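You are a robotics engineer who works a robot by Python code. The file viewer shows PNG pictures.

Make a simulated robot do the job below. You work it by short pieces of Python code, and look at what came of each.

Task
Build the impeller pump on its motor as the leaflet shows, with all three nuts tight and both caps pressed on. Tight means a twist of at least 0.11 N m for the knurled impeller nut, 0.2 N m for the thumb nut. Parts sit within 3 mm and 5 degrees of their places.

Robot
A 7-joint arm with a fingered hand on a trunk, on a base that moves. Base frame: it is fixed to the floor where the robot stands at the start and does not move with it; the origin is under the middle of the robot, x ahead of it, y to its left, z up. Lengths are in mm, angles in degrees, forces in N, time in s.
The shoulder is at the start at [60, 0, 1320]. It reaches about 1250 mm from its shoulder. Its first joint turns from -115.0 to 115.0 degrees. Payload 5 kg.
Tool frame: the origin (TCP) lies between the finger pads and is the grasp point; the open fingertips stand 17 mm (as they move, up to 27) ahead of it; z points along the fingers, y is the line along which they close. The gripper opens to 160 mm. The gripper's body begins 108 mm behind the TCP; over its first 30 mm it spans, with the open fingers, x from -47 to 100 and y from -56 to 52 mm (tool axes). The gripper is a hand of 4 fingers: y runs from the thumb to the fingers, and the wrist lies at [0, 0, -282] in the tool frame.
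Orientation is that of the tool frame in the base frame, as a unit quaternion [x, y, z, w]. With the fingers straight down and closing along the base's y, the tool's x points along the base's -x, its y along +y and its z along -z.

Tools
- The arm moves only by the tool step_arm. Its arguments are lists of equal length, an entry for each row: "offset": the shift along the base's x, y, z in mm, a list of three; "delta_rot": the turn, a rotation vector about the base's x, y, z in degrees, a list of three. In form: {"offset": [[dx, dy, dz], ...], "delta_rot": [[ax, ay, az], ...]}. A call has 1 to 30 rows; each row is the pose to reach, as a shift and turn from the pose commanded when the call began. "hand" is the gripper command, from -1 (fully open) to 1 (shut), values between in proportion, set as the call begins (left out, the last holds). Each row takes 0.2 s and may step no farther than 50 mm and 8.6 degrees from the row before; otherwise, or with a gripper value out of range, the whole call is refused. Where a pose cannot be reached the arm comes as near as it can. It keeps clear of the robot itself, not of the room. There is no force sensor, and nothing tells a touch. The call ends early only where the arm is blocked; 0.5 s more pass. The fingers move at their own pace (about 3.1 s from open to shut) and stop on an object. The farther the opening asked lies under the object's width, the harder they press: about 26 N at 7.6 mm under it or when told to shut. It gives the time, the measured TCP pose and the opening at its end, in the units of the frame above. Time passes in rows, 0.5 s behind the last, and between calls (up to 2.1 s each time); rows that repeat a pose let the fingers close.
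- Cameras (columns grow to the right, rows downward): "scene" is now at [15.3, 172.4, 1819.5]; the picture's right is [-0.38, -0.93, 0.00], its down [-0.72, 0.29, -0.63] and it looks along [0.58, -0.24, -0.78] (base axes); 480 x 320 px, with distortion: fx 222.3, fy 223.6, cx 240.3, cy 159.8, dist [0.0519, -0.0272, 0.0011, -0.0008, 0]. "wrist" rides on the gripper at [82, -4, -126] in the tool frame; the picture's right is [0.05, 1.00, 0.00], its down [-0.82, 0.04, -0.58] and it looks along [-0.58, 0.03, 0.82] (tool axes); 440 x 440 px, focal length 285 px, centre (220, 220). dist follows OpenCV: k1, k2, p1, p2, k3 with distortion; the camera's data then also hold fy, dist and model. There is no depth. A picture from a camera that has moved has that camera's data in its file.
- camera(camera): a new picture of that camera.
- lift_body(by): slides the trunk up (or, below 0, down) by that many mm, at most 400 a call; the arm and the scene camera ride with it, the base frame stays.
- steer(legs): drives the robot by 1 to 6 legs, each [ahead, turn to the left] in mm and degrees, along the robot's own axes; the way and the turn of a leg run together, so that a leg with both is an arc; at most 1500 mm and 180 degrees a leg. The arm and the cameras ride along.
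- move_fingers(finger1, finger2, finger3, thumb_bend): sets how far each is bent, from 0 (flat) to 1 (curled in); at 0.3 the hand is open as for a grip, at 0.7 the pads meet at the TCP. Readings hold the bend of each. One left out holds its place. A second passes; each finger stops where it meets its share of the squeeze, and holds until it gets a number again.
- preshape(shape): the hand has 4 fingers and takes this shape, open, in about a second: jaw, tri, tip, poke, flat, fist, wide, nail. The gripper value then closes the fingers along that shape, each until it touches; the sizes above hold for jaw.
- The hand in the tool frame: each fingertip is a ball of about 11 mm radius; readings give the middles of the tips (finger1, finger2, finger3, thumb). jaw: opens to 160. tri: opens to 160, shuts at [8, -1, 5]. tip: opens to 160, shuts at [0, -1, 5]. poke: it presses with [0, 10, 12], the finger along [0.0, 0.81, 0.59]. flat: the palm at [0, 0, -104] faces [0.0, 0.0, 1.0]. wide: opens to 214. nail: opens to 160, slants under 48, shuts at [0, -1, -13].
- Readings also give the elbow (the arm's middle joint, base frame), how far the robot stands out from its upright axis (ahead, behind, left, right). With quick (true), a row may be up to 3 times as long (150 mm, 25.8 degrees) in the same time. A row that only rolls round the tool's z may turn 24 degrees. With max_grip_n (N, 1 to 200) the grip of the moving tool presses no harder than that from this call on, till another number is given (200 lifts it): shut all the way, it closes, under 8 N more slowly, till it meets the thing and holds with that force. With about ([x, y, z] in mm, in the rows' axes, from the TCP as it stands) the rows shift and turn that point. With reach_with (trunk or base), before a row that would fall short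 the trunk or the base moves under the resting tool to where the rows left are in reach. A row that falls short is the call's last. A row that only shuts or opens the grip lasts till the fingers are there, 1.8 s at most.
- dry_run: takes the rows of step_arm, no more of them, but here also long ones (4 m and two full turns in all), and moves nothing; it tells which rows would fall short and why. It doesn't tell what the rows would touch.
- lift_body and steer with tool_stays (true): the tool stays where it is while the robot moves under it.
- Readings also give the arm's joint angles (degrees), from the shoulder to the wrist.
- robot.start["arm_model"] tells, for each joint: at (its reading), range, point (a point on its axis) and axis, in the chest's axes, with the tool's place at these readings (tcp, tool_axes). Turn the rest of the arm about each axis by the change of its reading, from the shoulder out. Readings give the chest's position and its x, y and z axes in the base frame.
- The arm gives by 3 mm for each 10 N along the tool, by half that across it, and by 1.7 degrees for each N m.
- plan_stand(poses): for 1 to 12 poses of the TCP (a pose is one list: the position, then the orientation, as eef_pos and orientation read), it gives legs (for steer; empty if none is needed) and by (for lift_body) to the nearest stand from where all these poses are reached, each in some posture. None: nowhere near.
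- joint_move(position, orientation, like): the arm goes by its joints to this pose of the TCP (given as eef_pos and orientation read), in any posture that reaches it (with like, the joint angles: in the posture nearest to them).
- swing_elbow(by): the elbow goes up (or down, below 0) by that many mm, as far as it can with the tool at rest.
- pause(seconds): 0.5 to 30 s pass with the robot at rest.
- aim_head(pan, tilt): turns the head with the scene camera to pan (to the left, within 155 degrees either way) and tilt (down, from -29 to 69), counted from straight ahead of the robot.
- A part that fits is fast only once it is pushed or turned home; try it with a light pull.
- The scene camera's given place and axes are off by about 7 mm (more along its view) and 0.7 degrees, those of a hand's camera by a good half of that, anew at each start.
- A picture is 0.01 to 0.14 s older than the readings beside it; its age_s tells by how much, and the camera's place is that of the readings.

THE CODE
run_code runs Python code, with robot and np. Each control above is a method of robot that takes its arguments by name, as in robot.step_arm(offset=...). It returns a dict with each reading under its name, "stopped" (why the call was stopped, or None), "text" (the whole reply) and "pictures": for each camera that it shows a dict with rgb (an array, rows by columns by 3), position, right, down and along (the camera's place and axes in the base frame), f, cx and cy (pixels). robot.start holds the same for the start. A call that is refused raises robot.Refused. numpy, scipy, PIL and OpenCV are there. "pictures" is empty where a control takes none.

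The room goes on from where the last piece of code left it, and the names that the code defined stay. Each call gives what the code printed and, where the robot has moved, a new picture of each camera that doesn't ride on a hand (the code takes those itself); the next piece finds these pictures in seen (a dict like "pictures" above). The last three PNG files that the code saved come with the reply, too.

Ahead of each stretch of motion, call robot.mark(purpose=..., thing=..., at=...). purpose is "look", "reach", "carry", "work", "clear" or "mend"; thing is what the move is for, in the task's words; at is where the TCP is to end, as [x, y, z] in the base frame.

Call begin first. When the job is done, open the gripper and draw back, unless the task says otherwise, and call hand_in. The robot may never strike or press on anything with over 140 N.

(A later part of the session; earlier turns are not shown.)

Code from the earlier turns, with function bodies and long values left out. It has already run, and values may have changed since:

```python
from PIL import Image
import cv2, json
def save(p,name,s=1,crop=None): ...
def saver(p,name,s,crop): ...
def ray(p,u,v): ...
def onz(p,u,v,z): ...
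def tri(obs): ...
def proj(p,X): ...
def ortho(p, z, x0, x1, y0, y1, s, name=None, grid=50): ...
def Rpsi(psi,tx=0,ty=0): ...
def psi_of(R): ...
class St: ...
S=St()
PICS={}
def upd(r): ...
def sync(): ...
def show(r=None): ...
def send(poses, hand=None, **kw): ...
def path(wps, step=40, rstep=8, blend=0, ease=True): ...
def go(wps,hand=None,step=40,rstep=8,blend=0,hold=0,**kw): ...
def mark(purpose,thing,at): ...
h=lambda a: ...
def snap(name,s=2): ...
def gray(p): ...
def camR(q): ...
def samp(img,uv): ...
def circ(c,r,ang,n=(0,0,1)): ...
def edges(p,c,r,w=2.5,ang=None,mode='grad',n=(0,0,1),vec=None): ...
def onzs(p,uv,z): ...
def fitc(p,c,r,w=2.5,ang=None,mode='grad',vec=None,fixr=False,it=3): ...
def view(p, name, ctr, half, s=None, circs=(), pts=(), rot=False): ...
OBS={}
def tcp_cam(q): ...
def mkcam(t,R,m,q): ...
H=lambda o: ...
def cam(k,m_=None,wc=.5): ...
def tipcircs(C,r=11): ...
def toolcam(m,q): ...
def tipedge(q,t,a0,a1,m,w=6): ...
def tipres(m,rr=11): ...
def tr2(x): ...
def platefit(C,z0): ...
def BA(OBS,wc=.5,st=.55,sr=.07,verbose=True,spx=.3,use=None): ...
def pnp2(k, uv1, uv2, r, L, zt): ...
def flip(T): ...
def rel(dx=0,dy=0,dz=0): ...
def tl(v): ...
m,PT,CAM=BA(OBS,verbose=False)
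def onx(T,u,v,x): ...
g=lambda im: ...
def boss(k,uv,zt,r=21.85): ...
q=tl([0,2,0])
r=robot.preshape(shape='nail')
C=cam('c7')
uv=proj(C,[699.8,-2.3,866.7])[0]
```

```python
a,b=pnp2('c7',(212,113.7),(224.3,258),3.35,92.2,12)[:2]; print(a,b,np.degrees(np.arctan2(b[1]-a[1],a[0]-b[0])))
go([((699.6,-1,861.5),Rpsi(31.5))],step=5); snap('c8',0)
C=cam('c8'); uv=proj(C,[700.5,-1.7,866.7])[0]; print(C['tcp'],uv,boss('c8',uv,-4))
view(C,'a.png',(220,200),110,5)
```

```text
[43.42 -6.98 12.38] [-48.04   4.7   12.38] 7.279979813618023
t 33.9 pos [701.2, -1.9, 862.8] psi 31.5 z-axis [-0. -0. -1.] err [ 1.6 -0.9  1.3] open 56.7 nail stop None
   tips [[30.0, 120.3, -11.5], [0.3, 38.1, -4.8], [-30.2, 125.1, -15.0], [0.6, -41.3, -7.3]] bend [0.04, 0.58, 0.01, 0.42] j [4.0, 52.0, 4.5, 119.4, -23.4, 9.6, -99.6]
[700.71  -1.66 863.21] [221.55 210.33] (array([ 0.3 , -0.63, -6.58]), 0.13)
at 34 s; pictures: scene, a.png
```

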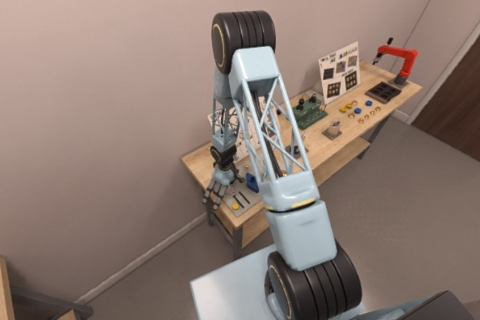

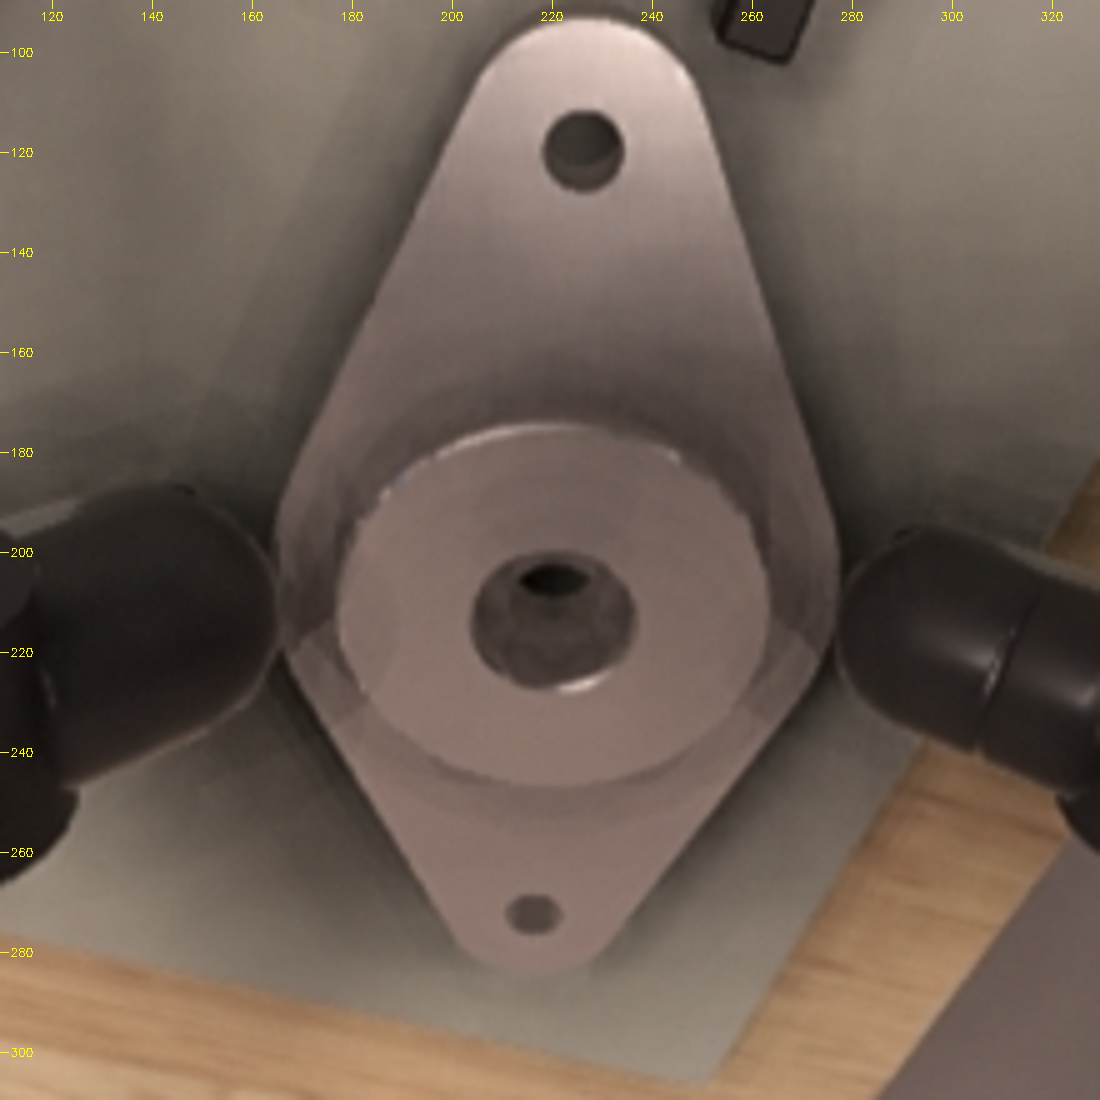

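```python
q=rel(dz=-4.5); send([(q,S.cR)]*2,hand=1,max_grip_n=12); show(); snap('c9',0)
print(cam('c9')['tcp'],boss('c9',(220,213),-9))
view(cam('c9'),'a.png',(220,200),110,5)
```

```text
t 34.8 pos [701.7, -2.1, 860.1] psi 31.3 z-axis [-0. -0. -1.] err [ 2.1 -1.1  3.1] open 51.9 nail stop None
   tips [[29.9, 117.1, -8.2], [0.3, 35.8, -8.9], [-29.8, 117.4, -8.3], [-0.5, -38.4, -10.7]] bend [0.07, 0.6, 0.08, 0.45] j [3.9, 52.4, 4.4, 119.2, -23.4, 9.4, -99.5]
[701.26  -1.53 860.21] (array([ 0.17, -0.34, -9.33]), 0.16)
at 35 s; pictures: scene, a.png
```

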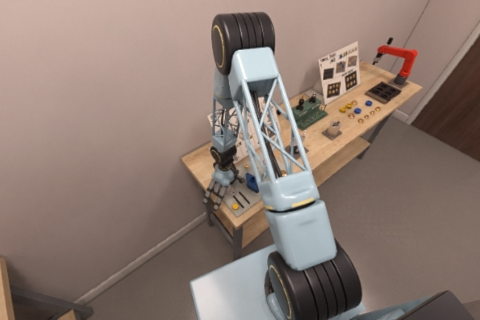

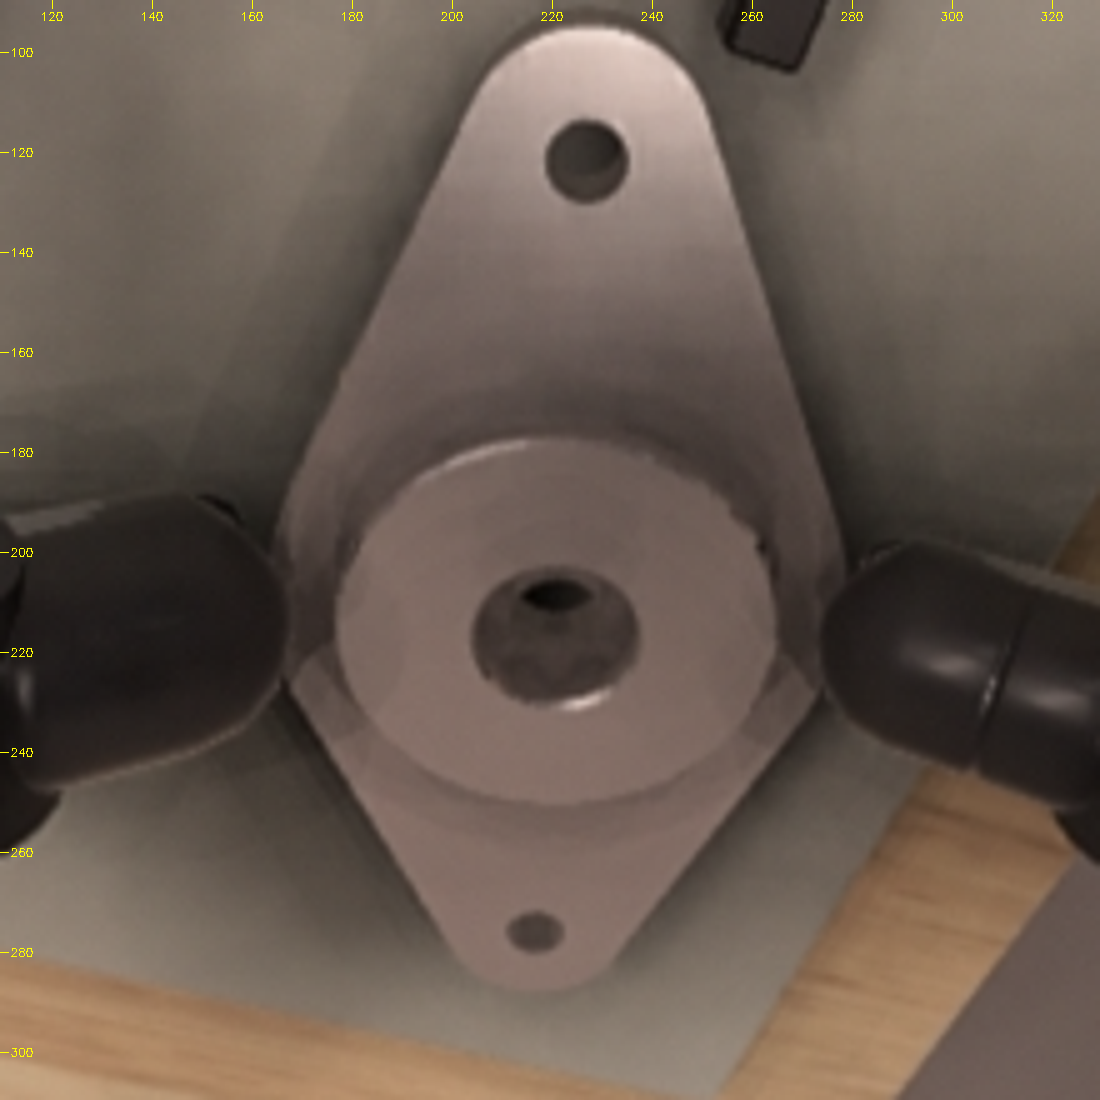

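```python
mark('carry','back plate',rel(dz=11))
go([(rel(dz=11),S.cR)],step=2.8); snap('d0',0)
print(cam('d0')['tcp'],boss('d0',(220,210),-7))
view(cam('d0'),'a.png',(220,200),110,5)
```

```text
t 36.3 pos [700.5, -0.4, 867.3] psi 31.3 z-axis [-0. -0. -1.] err [ 0.9  0.6 -0.7] open 49.9 nail stop None
   tips [[30.2, 105.9, -1.0], [0.0, 33.9, -9.5], [-29.9, 104.4, -1.4], [0.1, -36.2, -11.1]] bend [0.18, 0.62, 0.18, 0.47] j [4.4, 51.4, 5.0, 119.5, -23.4, 10.2, -99.6]
[700.19  -0.47 867.65] (array([ 0.49, -1.12, -6.09]), 0.11)
at 36 s; pictures: scene, a.png
```

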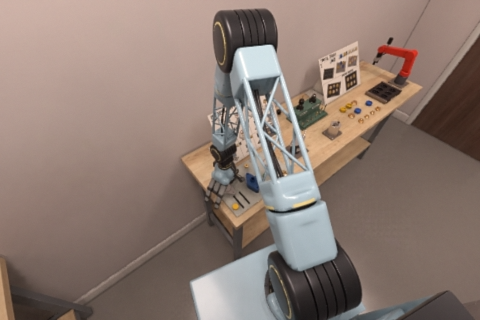

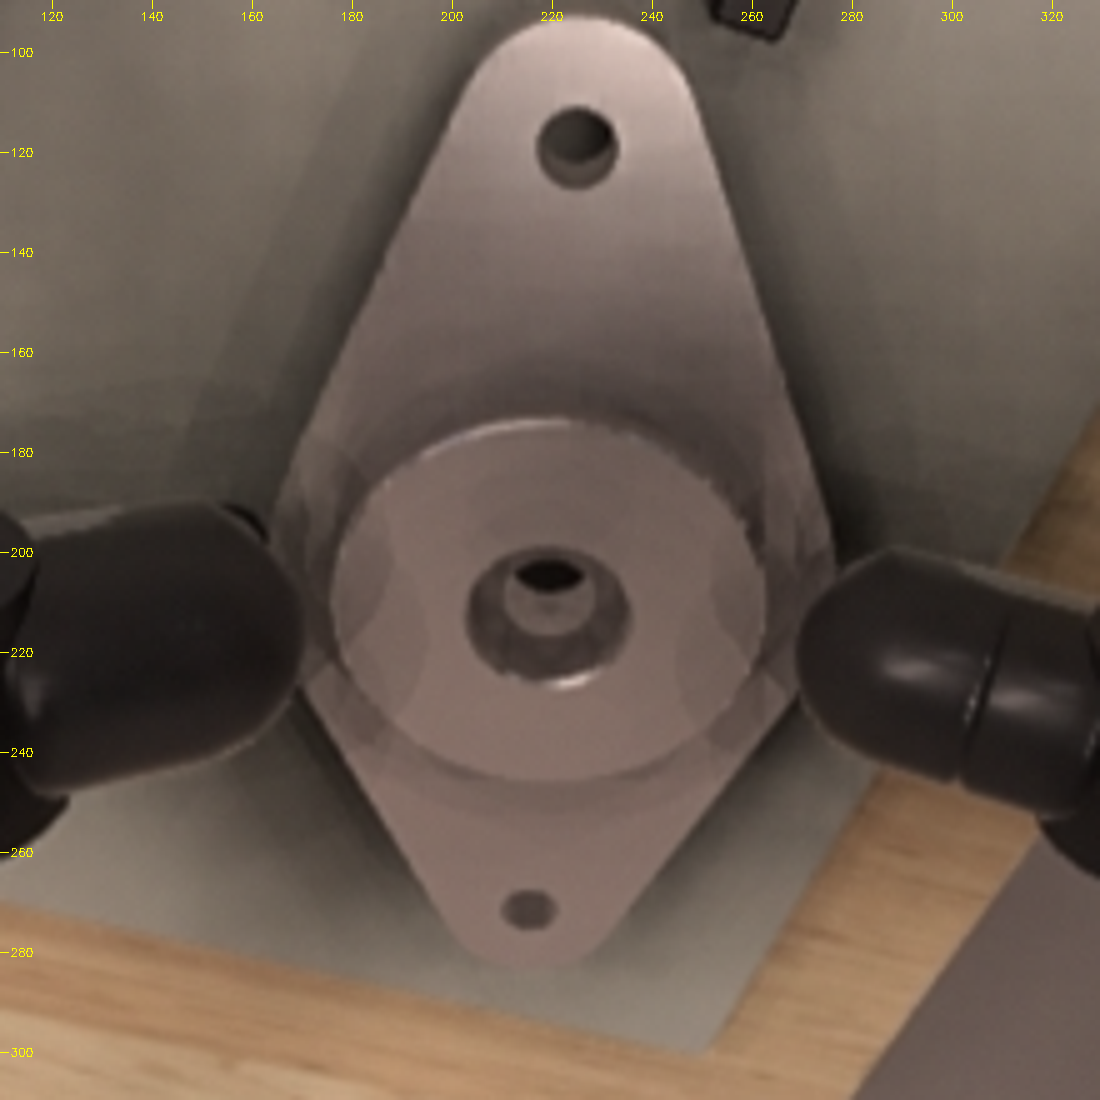

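```python
snap('d1',0); print(boss('d1',(220,210),-7),pnp2('d1',(225,119),(215.5,271.5),3.35,92.2,-2)[:2])
go([(rel(dz=16),S.cR)],step=4); snap('d2',0)
print(cam('d2')['tcp'],boss('d2',(220,210),-7),pnp2('d2',(225,119),(215.5,271.5),3.35,92.2,-2)[:2])
view(cam('d2'),'a.png',(220,200),110,5)
```

```text
(array([ 0.54, -1.13, -6.17]), 0.11) (array([45.1 , -1.08, -0.75]), array([-47.1 ,  -0.94,  -0.75]))
t 37.5 pos [700.6, -2.3, 884.8] psi 31.3 z-axis [-0. -0. -1.] err [ 1.  -1.3  0.8] open 49.9 nail stop None
   tips [[30.0, 95.1, 4.4], [0.0, 33.9, -9.5], [-30.4, 95.7, 3.9], [0.1, -36.2, -11.1]] bend [0.26, 0.62, 0.26, 0.47] j [5.2, 49.5, 5.7, 120.3, -23.5, 11.4, -99.8]
[699.8   -2.33 884.59] (array([ 0.42, -1.01, -6.09]), 0.12) (array([45.08, -0.99, -0.83]), array([-47.12,  -0.82,  -0.83]))
at 38 s; pictures: scene, a.png
```

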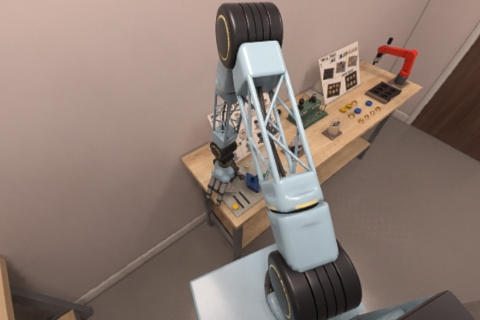

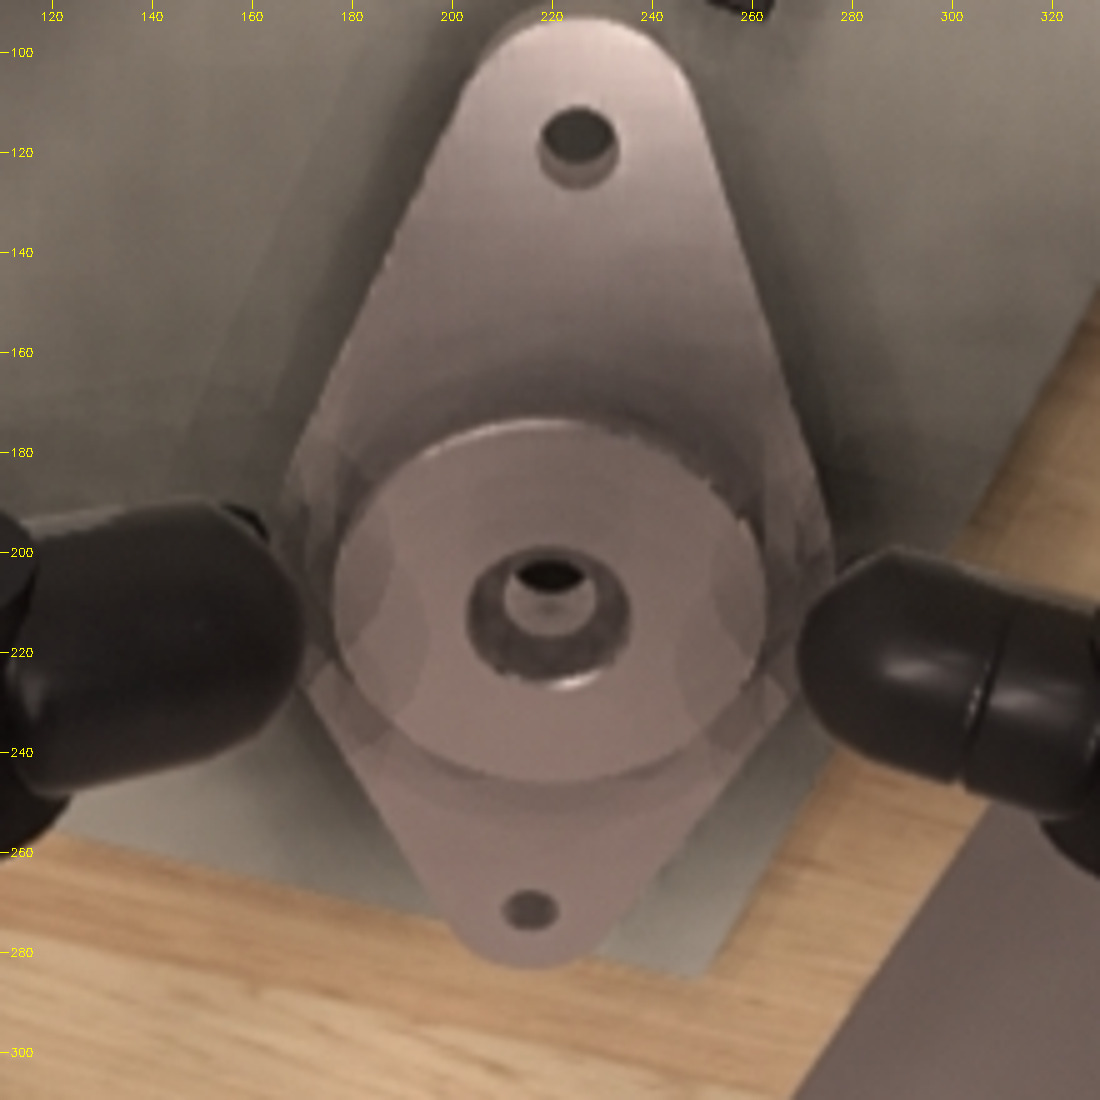

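```python
MOT=dict(sL=np.array([781,-409,995.]),sR=np.array([806,-498,995.]),sh=np.array([793.5,-453.5,982.]))
im=view(cam('d2'),None,(220,220),220,2)
for i,(P,ps) in enumerate([((740,-250,1000),-30),((745,-330,1030),-45),((760,-400,1040),-60),((750,-420,1040),-73),((770,-440,1060),-45),((793,-453,1020),-74)]):
    C=mkcam(np.array(P,float),Rpsi(ps),m,PICS['d2'])
    for k,v in MOT.items():
        a,b=(proj(C,[v,[v[0],v[1],940]])*2).astype(int); cv2.line(im,tuple(map(int,a)),tuple(map(int,b)),(0,255,0),2); cv2.putText(im,str(i),tuple(map(int,a)),0,.7,(255,0,0),2)
Image.fromarray(im).save('a.png')
```

```text
at 38 s; pictures: a.png
```

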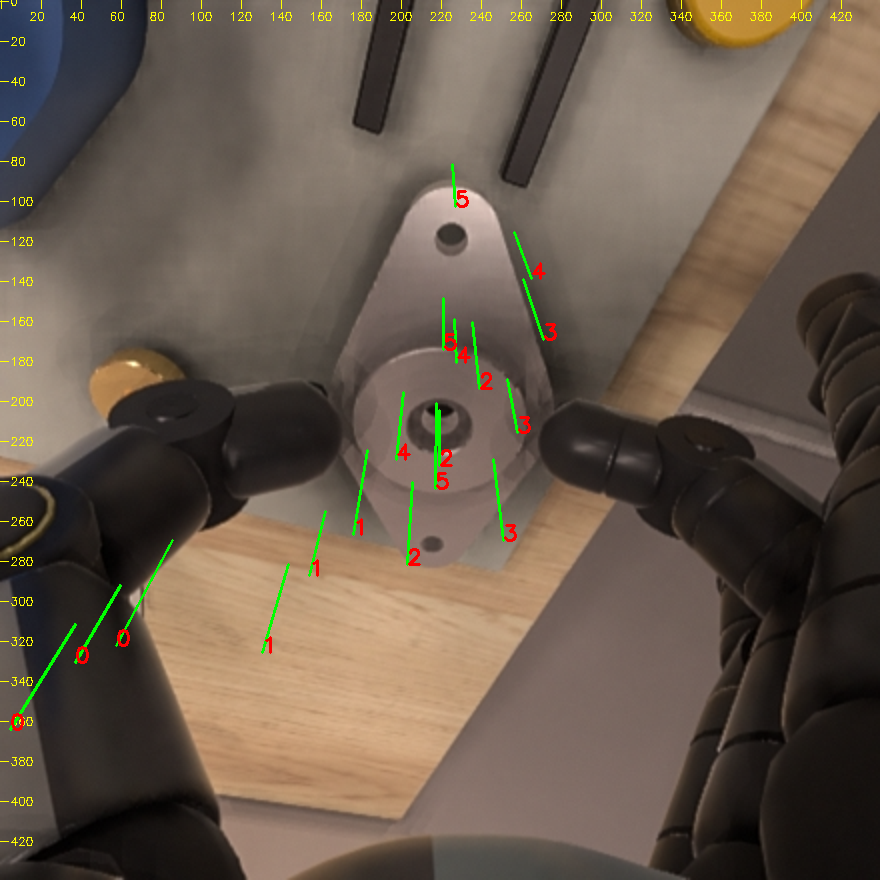

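```python
mark('carry','back plate',[748,-310,1015])
go([((703,-15,955),Rpsi(24)),((725,-150,1000),Rpsi(-15)),((748,-310,1015),Rpsi(-52))],step=30,rstep=7,blend=30)
snap('e0',2)
print(boss('e0',(220,210),-7))
```

```text
t 41.0 pos [750.0, -310.3, 1016.2] psi -52.0 z-axis [-0.  0. -1.] err [ 2.  -0.3  1.2] open 49.9 nail stop None
   tips [[30.0, 95.1, 4.4], [0.0, 33.9, -9.5], [-30.4, 95.7, 3.9], [0.1, -36.2, -11.1]] bend [0.26, 0.62, 0.26, 0.47] j [24.1, 42.7, -5.3, 104.1, 6.5, 33.6, -71.5]
(array([-0.25, -0.71, -5.19]), 0.12)
at 41 s; pictures: scene, w_e0.png
```

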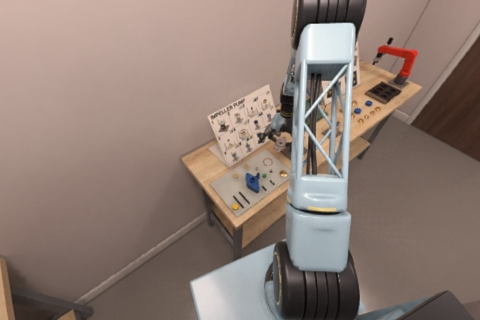

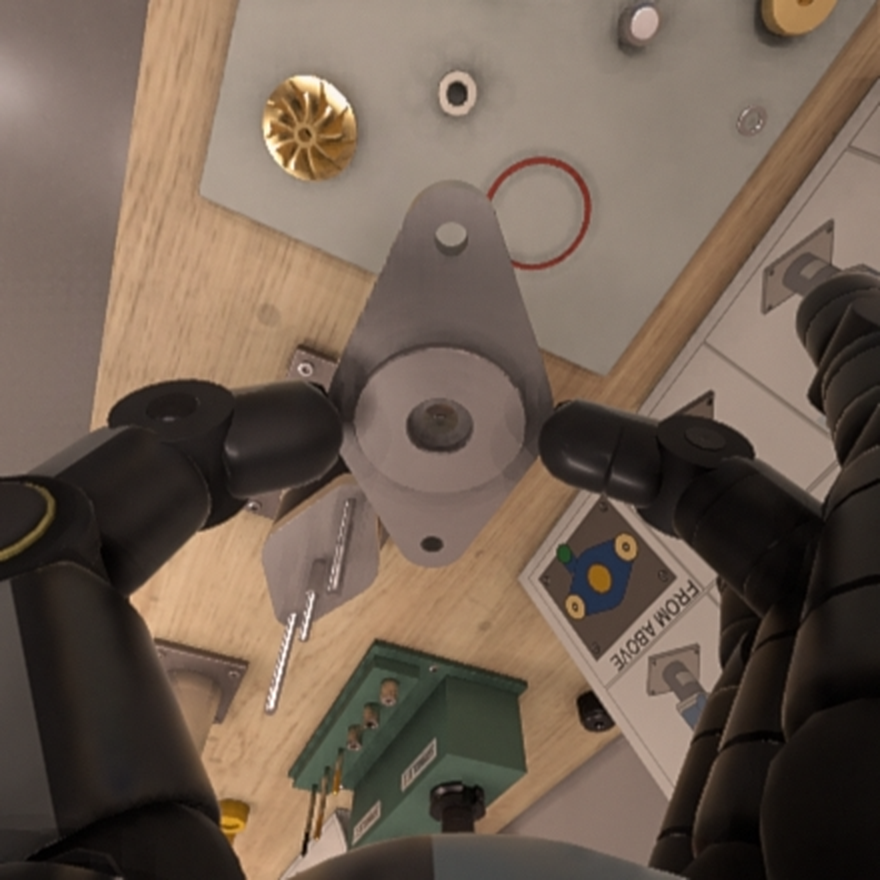

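```python
snap('e0',0); C=cam('e0')
view(C,'a.png',(160,300),65,8); view(C,'b.png',(155,64),35,14)
print(pnp2('e0',(225,119),(215.5,271.5),3.35,92.2,-2)[:2])
view(cam('a2'),'c.png',(70,35),70,7)
```

```text
(array([45.19, -0.99, -0.94]), array([-47.01,  -0.86,  -0.94]))
at 41 s; pictures: a.png, b.png, c.png
```

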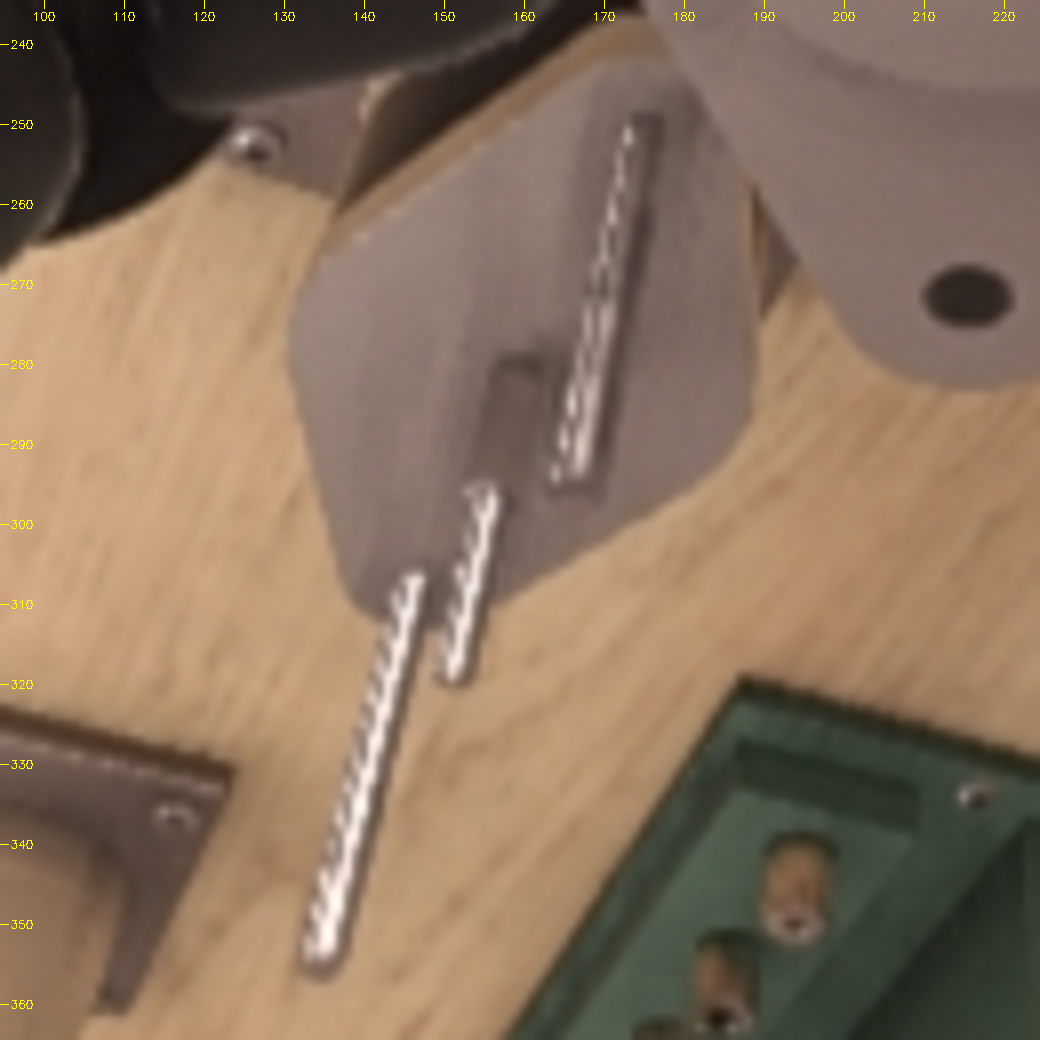

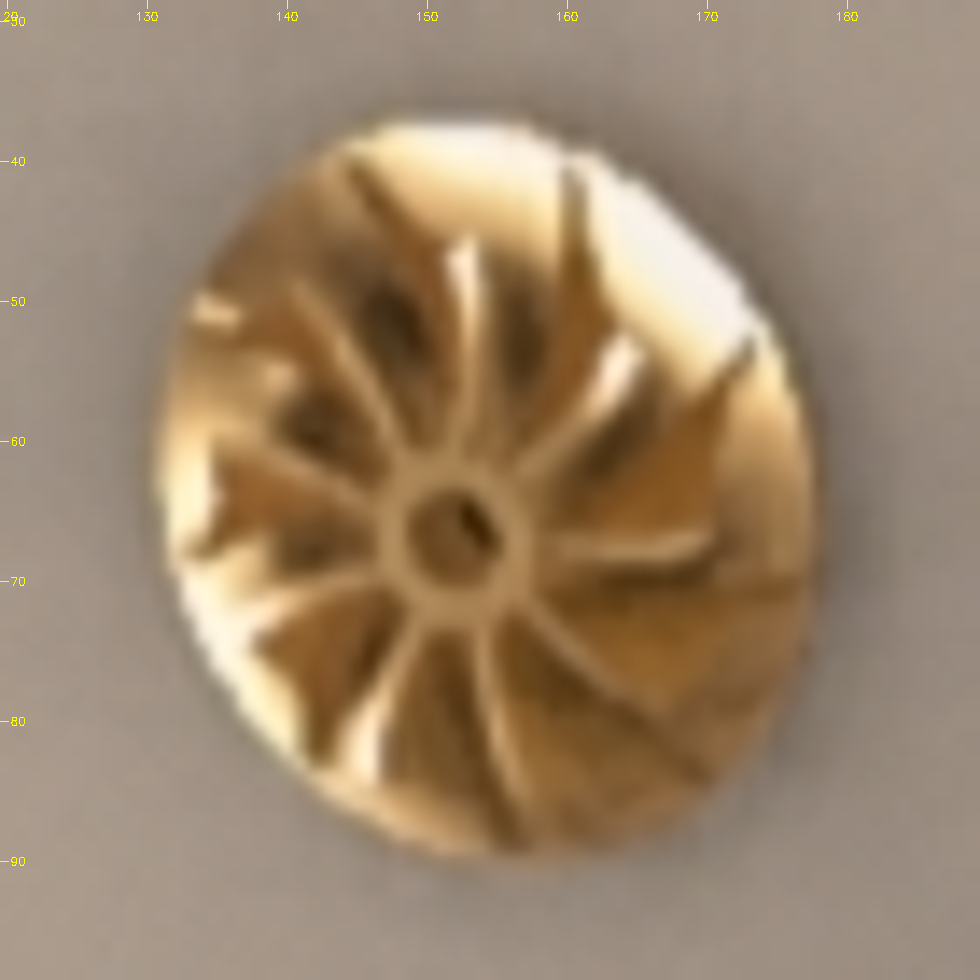

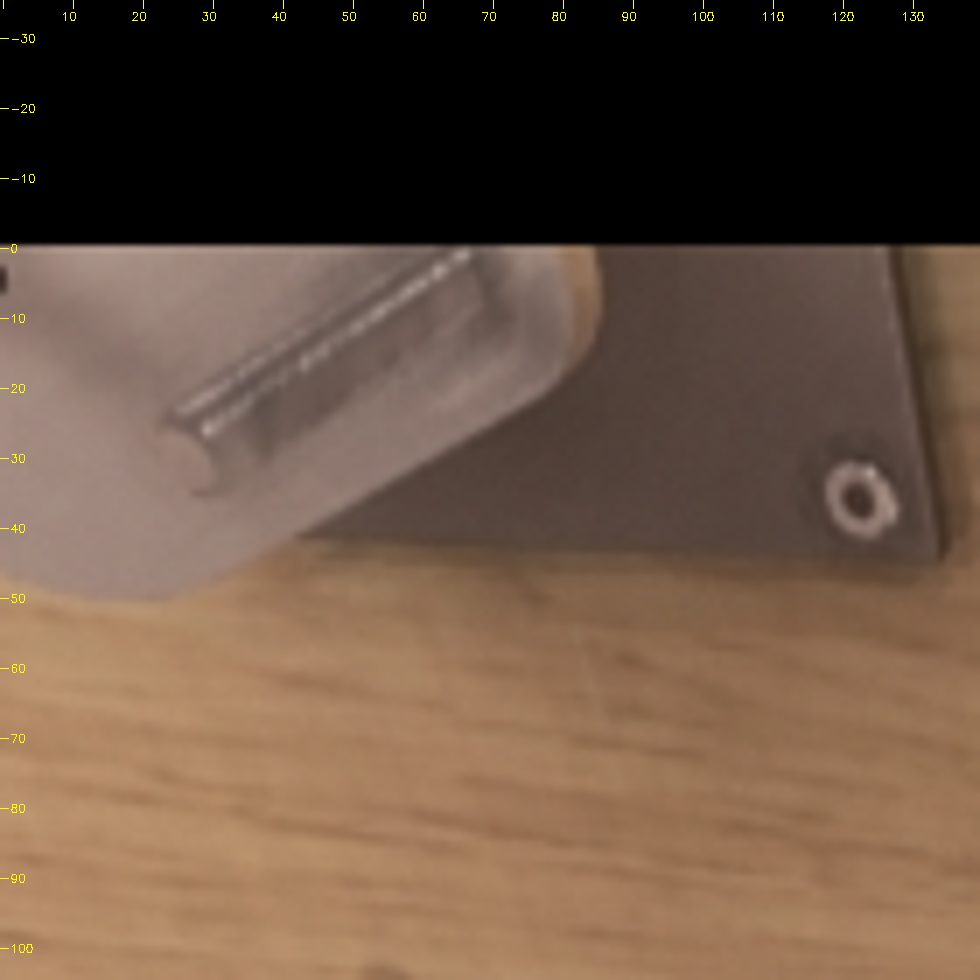

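```python
mark('carry','back plate',[740,-428,1022])
go([((740,-428,1022),Rpsi(-73.5))],step=30,rstep=7)
```

```text
t 42.4 pos [739.9, -427.1, 1022.4] psi -73.6 z-axis [-0.  0. -1.] err [-0.1  0.9  0.4] open 50.7 nail stop None
   tips [[30.2, 94.1, 5.6], [0.0, 34.7, -9.6], [-30.5, 94.4, 5.0], [0.3, -37.6, -11.8]] bend [0.27, 0.61, 0.27, 0.47] j [29.7, 46.7, -10.0, 94.7, 11.2, 39.7, -61.6]
at 42 s; pictures: scene
```

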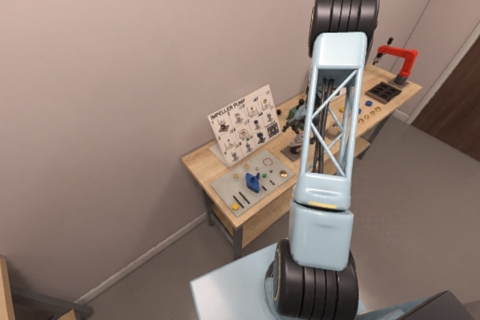

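```python
snap('e1',2); C=cam('e1'); view(C,'a.png',(290,220),100,6)
```

```text
at 42 s; pictures: w_e1.png, a.png
```

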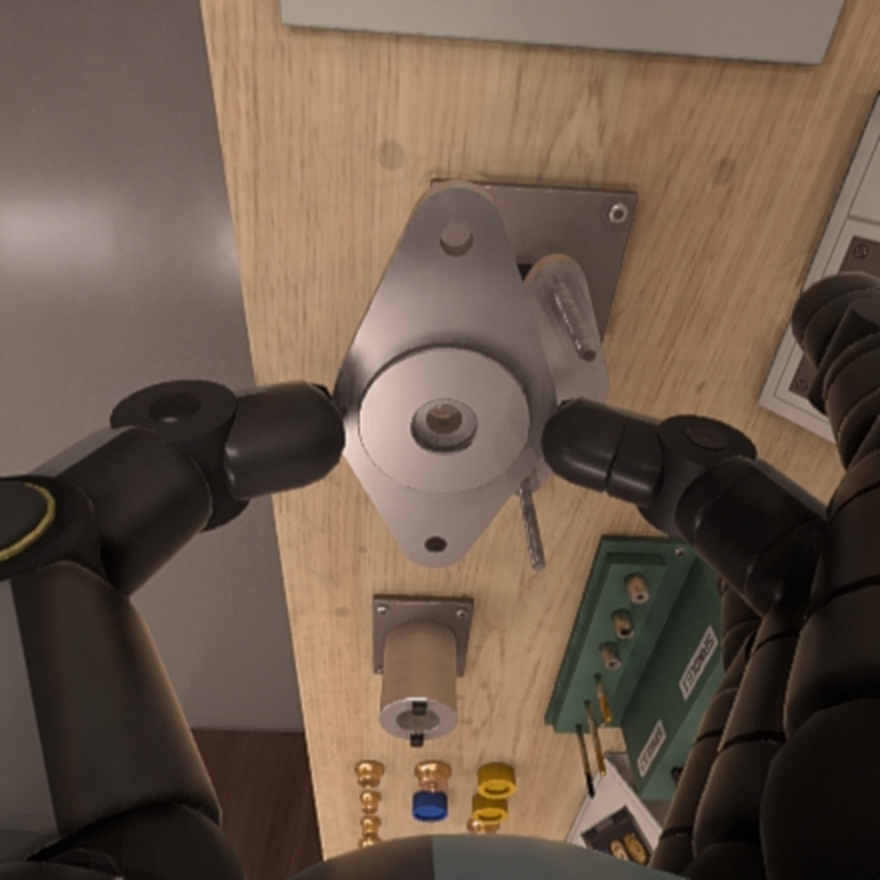

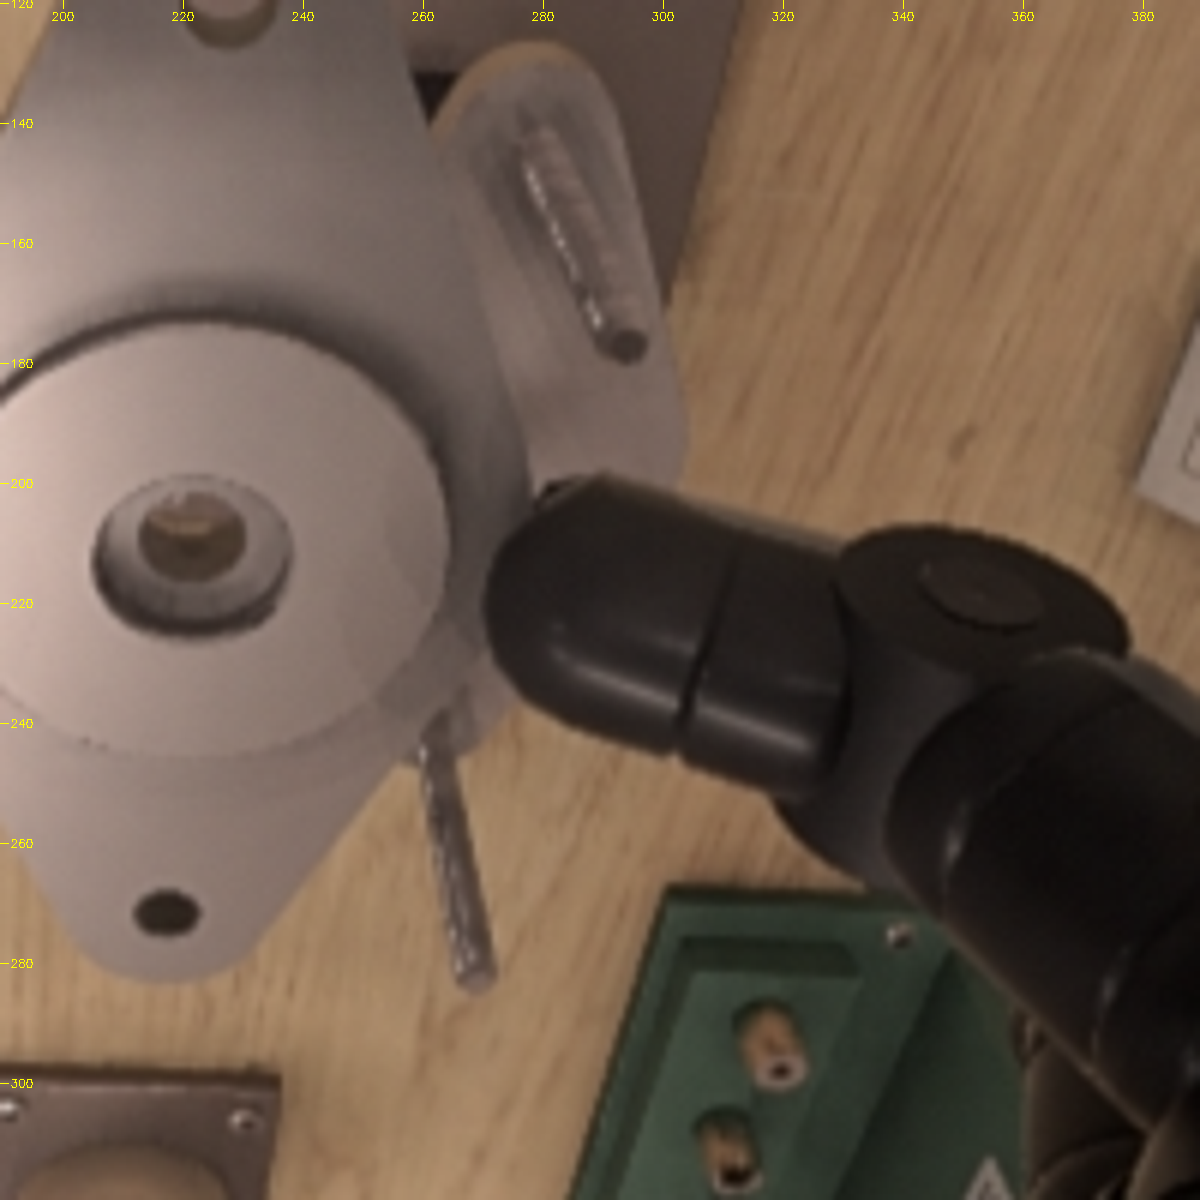

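```python
def tiles(items,name='a.png',half=10,s=10,ncol=7,gam=True):
    T=[]
    for n,k,uv in items:
        im=view(PICS[k],None,uv,half,s,pts=[np.array(uv)]); 
        if gam: im=g(im)
        cv2.putText(im,n+' '+k,(30,2*half*s-6),0,.5,(0,0,255),1); T.append(im)
    while len(T)%ncol: T.append(T[0]*0)
    Image.fromarray(np.vstack([np.hstack(T[i:i+ncol]) for i in range(0,len(T),ncol)])).save(name)
new=dict(sL=dict(e0=(165.7,294.3),e1=(293.8,177.1),a2=(25.7,30.7),a1=(185,208.5),w0=(186.5,264.5)),
 sR=dict(e0=(134.6,354.7),e1=(268.8,283),a1=(125,220.5),w0=(134.5,273)),
 sh=dict(e0=(151.2,318.7),a1=(155,211),w0=(161,264.5)),
 bs=dict(e1=(308.5,106.3),a2=(122.3,36),a1=(203,187),w0=(202,232)),
 bs2=dict(e0=(152,184),a1=(191.5,146),w0=(191,199.5)),
 bs3=dict(e0=(126.3,252.6),a1=(130.5,159.5),w0=(137.5,210.5)),
 gs=dict(e0=(216.4,334),e1=(339.5,275.3)),
 os=dict(e0=(116.4,336.5),e1=(230.5,306.2),a1=(24.5,165.5)),
 imp=dict(e0=(151.9,66.8),a1=(253,114),w0=(246,174)),
 matc=dict(e0=(99.7,97.2),e1=(140.3,12.3),a1=(217.8,92.7),w0=(215,158)),
 matb=dict(e0=(302.2,187.8),e1=(411.5,32),a2=(193.7,109.3),a1=(242.5,210.3),w0=(238,250.3)))
tiles([(n,k,uv) for n,o in new.items() for k,uv in o.items()],half=9,s=11)
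```

```text
at 42 s; pictures: a.png
```

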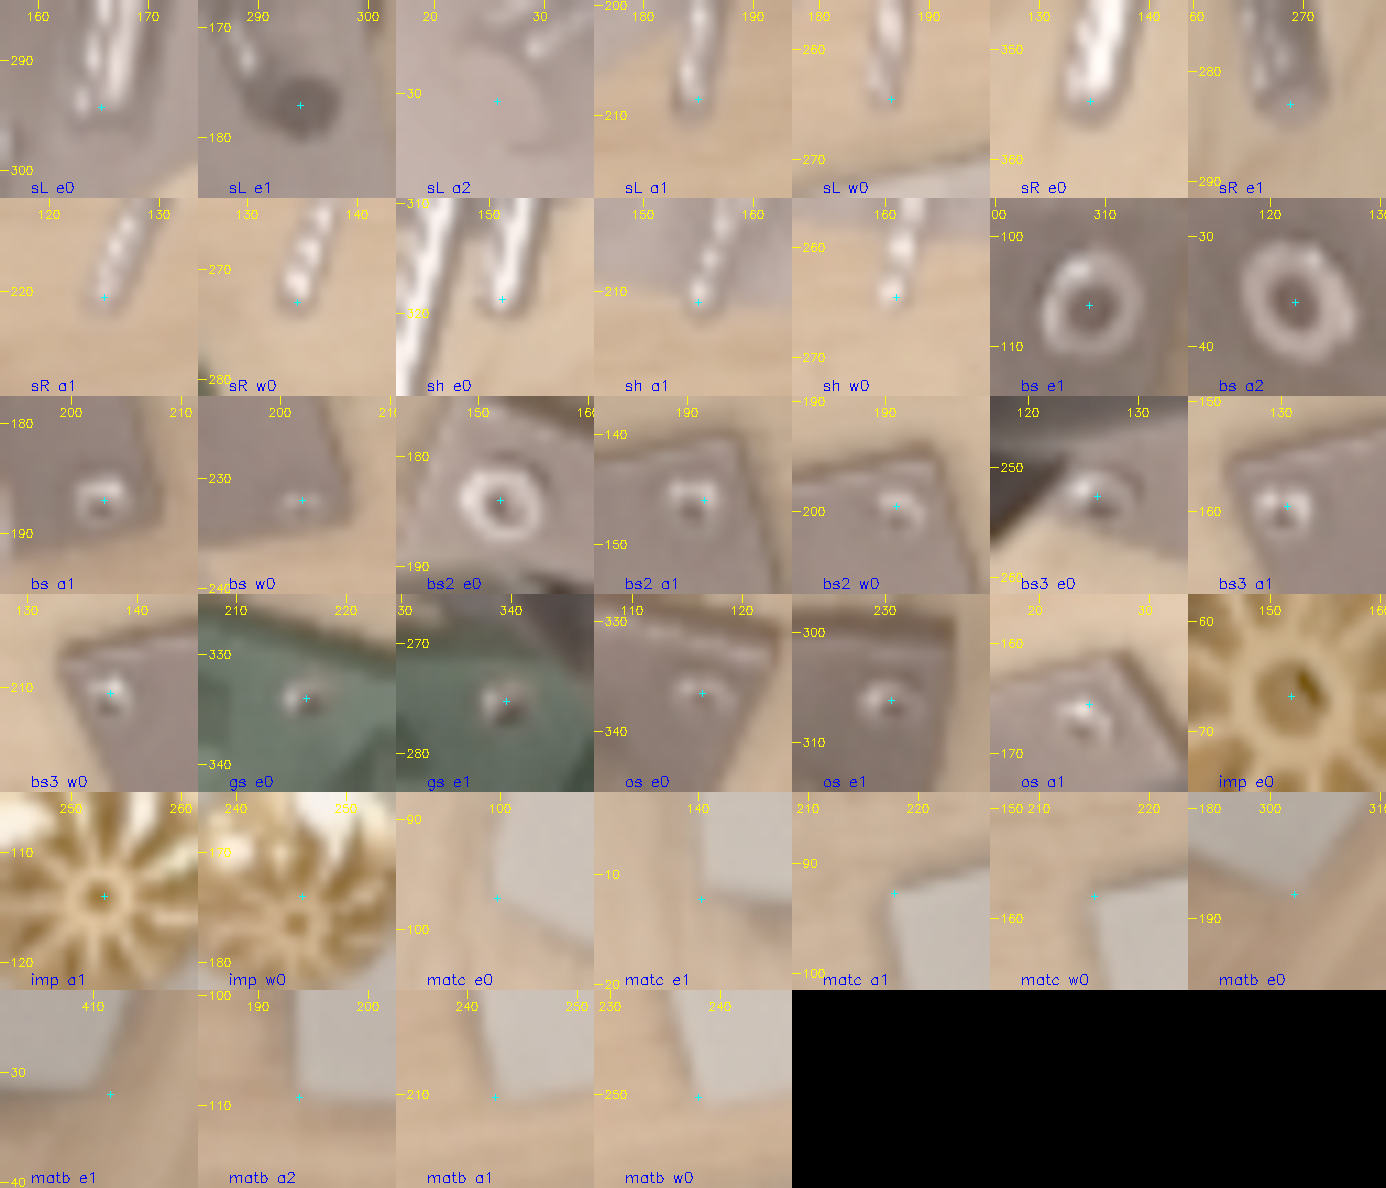

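```python
new=dict(sL=dict(e0=(165.8,294.8),e1=(294.0,177.2),a2=(25.6,30.2),a1=(184.5,209.7),w0=(185.9,264.7)),
 sR=dict(e0=(134.6,355.6),e1=(268.8,283.4),a1=(124.9,221.4),w0=(134.5,273.4)),
 sh=dict(e0=(151.0,319.3),a1=(155,211.7),w0=(160.7,265.2)),
 bs=dict(e1=(308.7,106.3),a2=(122.4,36.1),a1=(202.8,187.3),w0=(201.9,232.8)),
 bs2=dict(e0=(152,184.5),a1=(190.5,146.3),w0=(191.1,200.3)),
 bs3=dict(e0=(126.3,253.3),a1=(130.1,160.2),w0=(137.4,211.4)),
 gs=dict(e0=(216.5,334.7),e1=(339.6,275.9)),
 os=dict(e0=(116.3,337.3),e1=(230.6,306.9),a1=(24.0,166.8)),
 imp=dict(e0=(151.9,66.8),a1=(252.8,114.2),w0=(245.8,176.3)),
 matc=dict(e0=(99.3,97.0),e1=(140.6,12.2),a1=(217.3,92.7),w0=(214.6,158)),
 matb=dict(e0=(302.3,187.5),e1=(410.0,31.6),a2=(193.5,109.8),a1=(243,210.8),w0=(238.3,251)))
for n,o in new.items(): OBS[n]={k:np.array(v) for k,v in o.items()}
for n in('matl','tabl'): OBS.pop(n)
C=cam('e0')
for n,r,kw in[('seal',7.9,{}),('inut',5.2,{}),('washB',5.9,{}),('oring',24,dict(mode='ridge',vec=(0,-1,-1)))]:
    uv={'seal':(228.5,46),'inut':(322,10),'washB':(375.3,60.3),'oring':(267.5,106.5)}[n]
    c,r,e,_=fitc(C,onz(C,*uv,PT[n][2]),r,w=2,**kw); print(n,c,r,e,proj(C,c)); OBS[n]['e0']=proj(C,c)[0]
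MS=np.array([1.5,1.5,1.5,.3,.3,.3,.5])
m,PT,CAM=BA(OBS)
d=PT['sR']-PT['sL']; print(d,np.linalg.norm(d),np.degrees(np.arctan2(d[1],d[0])),(PT['sR']+PT['sL'])/2)
```

```text
seal [ 713.95 -259.84  868.03] 7.711175331591353 0.07767104248782611 [[228.32  46.43]]
inut [ 751.74 -195.95  872.26] 5.00576153654462 0.0724143912267543 [[321.83  11.16]]
washB [ 817.31 -183.94  859.75] 5.87550230464077 0.335004091528485 [[375.79  60.31]]
oring [ 776.06 -272.62  858.75] 24.17839513607897 0.1054876967482729 [[267.62 107.76]]
cost 373.2 mount [-0.58 -0.56  1.13 -0.08 -0.05  0.03  0.15] sd [0.56 0.57 1.36 0.08 0.08 0.09 0.42]
a1 [ 0.38 -0.12 -0.16 -0.03 -0.04  0.03] rms 3.69 [ 632.72 -364.84 1211.07]
a2 [-0.05 -0.7  -0.49 -0.06  0.03 -0.01] rms 0.17 [ 805.32 -290.77 1065.5 ]
a3 [ 0.38  0.93  0.22  0.03 -0.03 -0.03] rms 0.31 [ 731.04 -112.38 1000.77]
a4 [-0.46 -0.15 -0.24 -0.01  0.02 -0.  ] rms 0.07 [711.97   5.54 936.41]
b1 [-0.11 -0.02  0.32  0.   -0.01  0.01] rms 0.09 [699.12  -0.12 900.66]
e0 [-0.29 -0.28 -0.1   0.07  0.09 -0.01] rms 1.32 [ 749.64 -310.   1015.42]
e1 [ 0.18  0.24  0.48 -0.05 -0.09 -0.04] rms 0.97 [ 740.61 -426.57 1022.44]
w0 [-0.05  0.1  -0.02  0.03 -0.    0.03] rms 0.18 [ 522.99 -365.42 1211.92]
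oring [ 775.4 -271.5  858.4] [0.5 0.5 1.6]
washB [ 816.8 -183.1  859.6] [0.7 0.6 1.7]
tnutA [ 790.1 -149.4  870.3] [0.6 0.6 1.7]
tnutB [753.2 -73.3 869.8] [0.8 0.6 1.7]
inut [ 751.3 -194.8  872.3] [0.5 0.5 1.6]
green [ 697.8 -212.3  868.5] [0.5 0.5 1.8]
seal [ 713.  -259.   868.5] [0.5 0.5 1.6]
inlet [ 675.1 -131.8  911.4] [0.5 0.5 1.8]
outlet [ 696.7 -173.1  903.4] [0.5 0.5 1.7]
chole [ 720.6 -125.4  891.2] [0.6 0.5 1.5]
ph1 [658.5 -21.3 864.4] [0.6 0.6 1.8]
ph2 [740.5  20.9 864. ] [0.9 0.9 1.9]
pc [699.5  -0.4 867.8] [0.7 0.7 1.9]
matb [ 869.4 -306.   855.5] [1.  0.6 1.9]
bs [ 815.9 -387.8  862. ] [0.9 0.6 2.2]
sL [ 779.7 -408.9  995. ] [0.6 0.6 1.6]
sR [ 804.6 -496.8  995.6] [0.7 0.8 1.5]
sh [ 792.4 -453.3  985.5] [0.7 0.7 1.5]
bs2 [ 737.  -410.8  861.8] [0.6 0.6 1.8]
bs3 [ 767.8 -518.2  862.1] [0.8 0.8 1.8]
gs [ 973.3 -577.7  862.3] [2.9 2.9 3.3]
os [ 875.7 -775.   798.3] [1.6 2.5 3. ]
imp [ 674.4 -311.1  873.3] [0.5 0.5 1.7]
matc [ 649.4 -368.6  856. ] [0.5 0.5 1.7]
[ 24.95 -87.95   0.58] 91.42170538705899 -74.15899227067177 [ 792.17 -452.83  995.26]
at 42 s; pictures: none, as the robot has not moved
```

```python
OBS['os'].pop('a1'); m,PT,CAM=BA(OBS,verbose=False)
d=PT['sR']-PT['sL']; print(PT['sL'],PT['sR'],PT['sh'],np.linalg.norm(d),np.degrees(np.arctan2(d[1],d[0])))
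a,b,q,u1,u2=pnp2('e1',(228,119),(217.3,271.7),3.35,91.8,-1); print(a,b,q,boss('e1',(221.5,210),-6.5))
def place2(a,b,A,B,z):
    # TCP pose that puts tool points a,b over A,B
    dt=(b-a); ang_t=np.degrees(np.arctan2(dt[1],-dt[0])); D=B-A; ps=np.degrees(np.arctan2(D[1],D[0]))-ang_t
    R=Rpsi(ps); p=(A+B)/2-R.apply((a+b)/2); p[2]=z; return p,R
P,R=place2(a,b,PT['sL'],PT['sR'],1004.5); print(P,psi_of(R),CAM['e1']['tcp']-S.cp,psi_of(CAM['e1']['R']))
mark('carry','back plate',P)
E=CAM['e1']['tcp']-S.cp
go([(P+[0,0,9]-E,R),(P-E,R)],step=15,blend=8)
```

```text
cost 72.9 mount [-0.65 -0.58  1.12 -0.08 -0.05  0.04 -0.02] sd [0.56 0.57 1.36 0.08 0.08 0.09 0.42]
[ 779.72 -408.94  994.97] [ 804.54 -496.78  995.78] [ 792.24 -453.37  985.72] 91.28352176368432 -74.22266732126864
[45.55  0.05 -1.3 ] [-46.25  -0.1   -1.3 ] (np.float64(3.4955873922270824), np.float64(3.3227211352430563), 0.04921219303586915, 0.07317987877853568) (array([-0.98,  0.15, -3.8 ]), 0.1)
[ 792.05 -452.51 1004.5 ] -74.12897319219778 [0.65 1.28 0.32] -73.60318381876195
t 44.0 pos [793.9, -454.5, 1004.2] psi -74.2 z-axis [-0. -0. -1.] err [ 2.5 -0.7  0. ] open 50.7 nail stop None
   tips [[30.2, 94.1, 5.6], [0.0, 34.7, -9.6], [-30.5, 94.4, 5.0], [0.3, -37.6, -11.8]] bend [0.27, 0.61, 0.27, 0.47] j [29.3, 52.9, -10.5, 84.0, 11.9, 44.0, -60.1]
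at 44 s; pictures: scene
```

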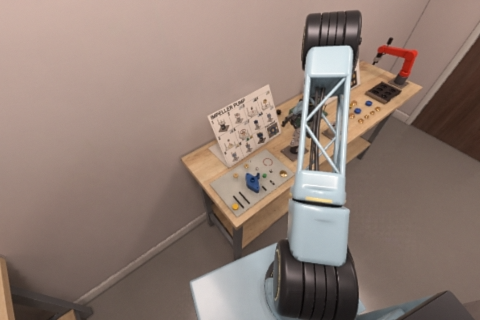

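```python
snap('e2',0); C=cam('e2'); print(C['tcp'])
view(C,'a.png',(220,220),220,2,pts=[proj(C,PT[n]) for n in('sL','sR','sh','bs','bs2','bs3','gs','os','matb','matc')])
Image.fromarray(np.hstack([g(view(C,None,(228,115),25,12,circs=[(PT['sL'],2.2)])),g(view(C,None,(222,210),25,12,circs=[(PT['sh'],2.2)]))])).save('b.png')
```

```text
[ 793.91 -454.28 1004.18]
at 44 s; pictures: a.png, b.png
```

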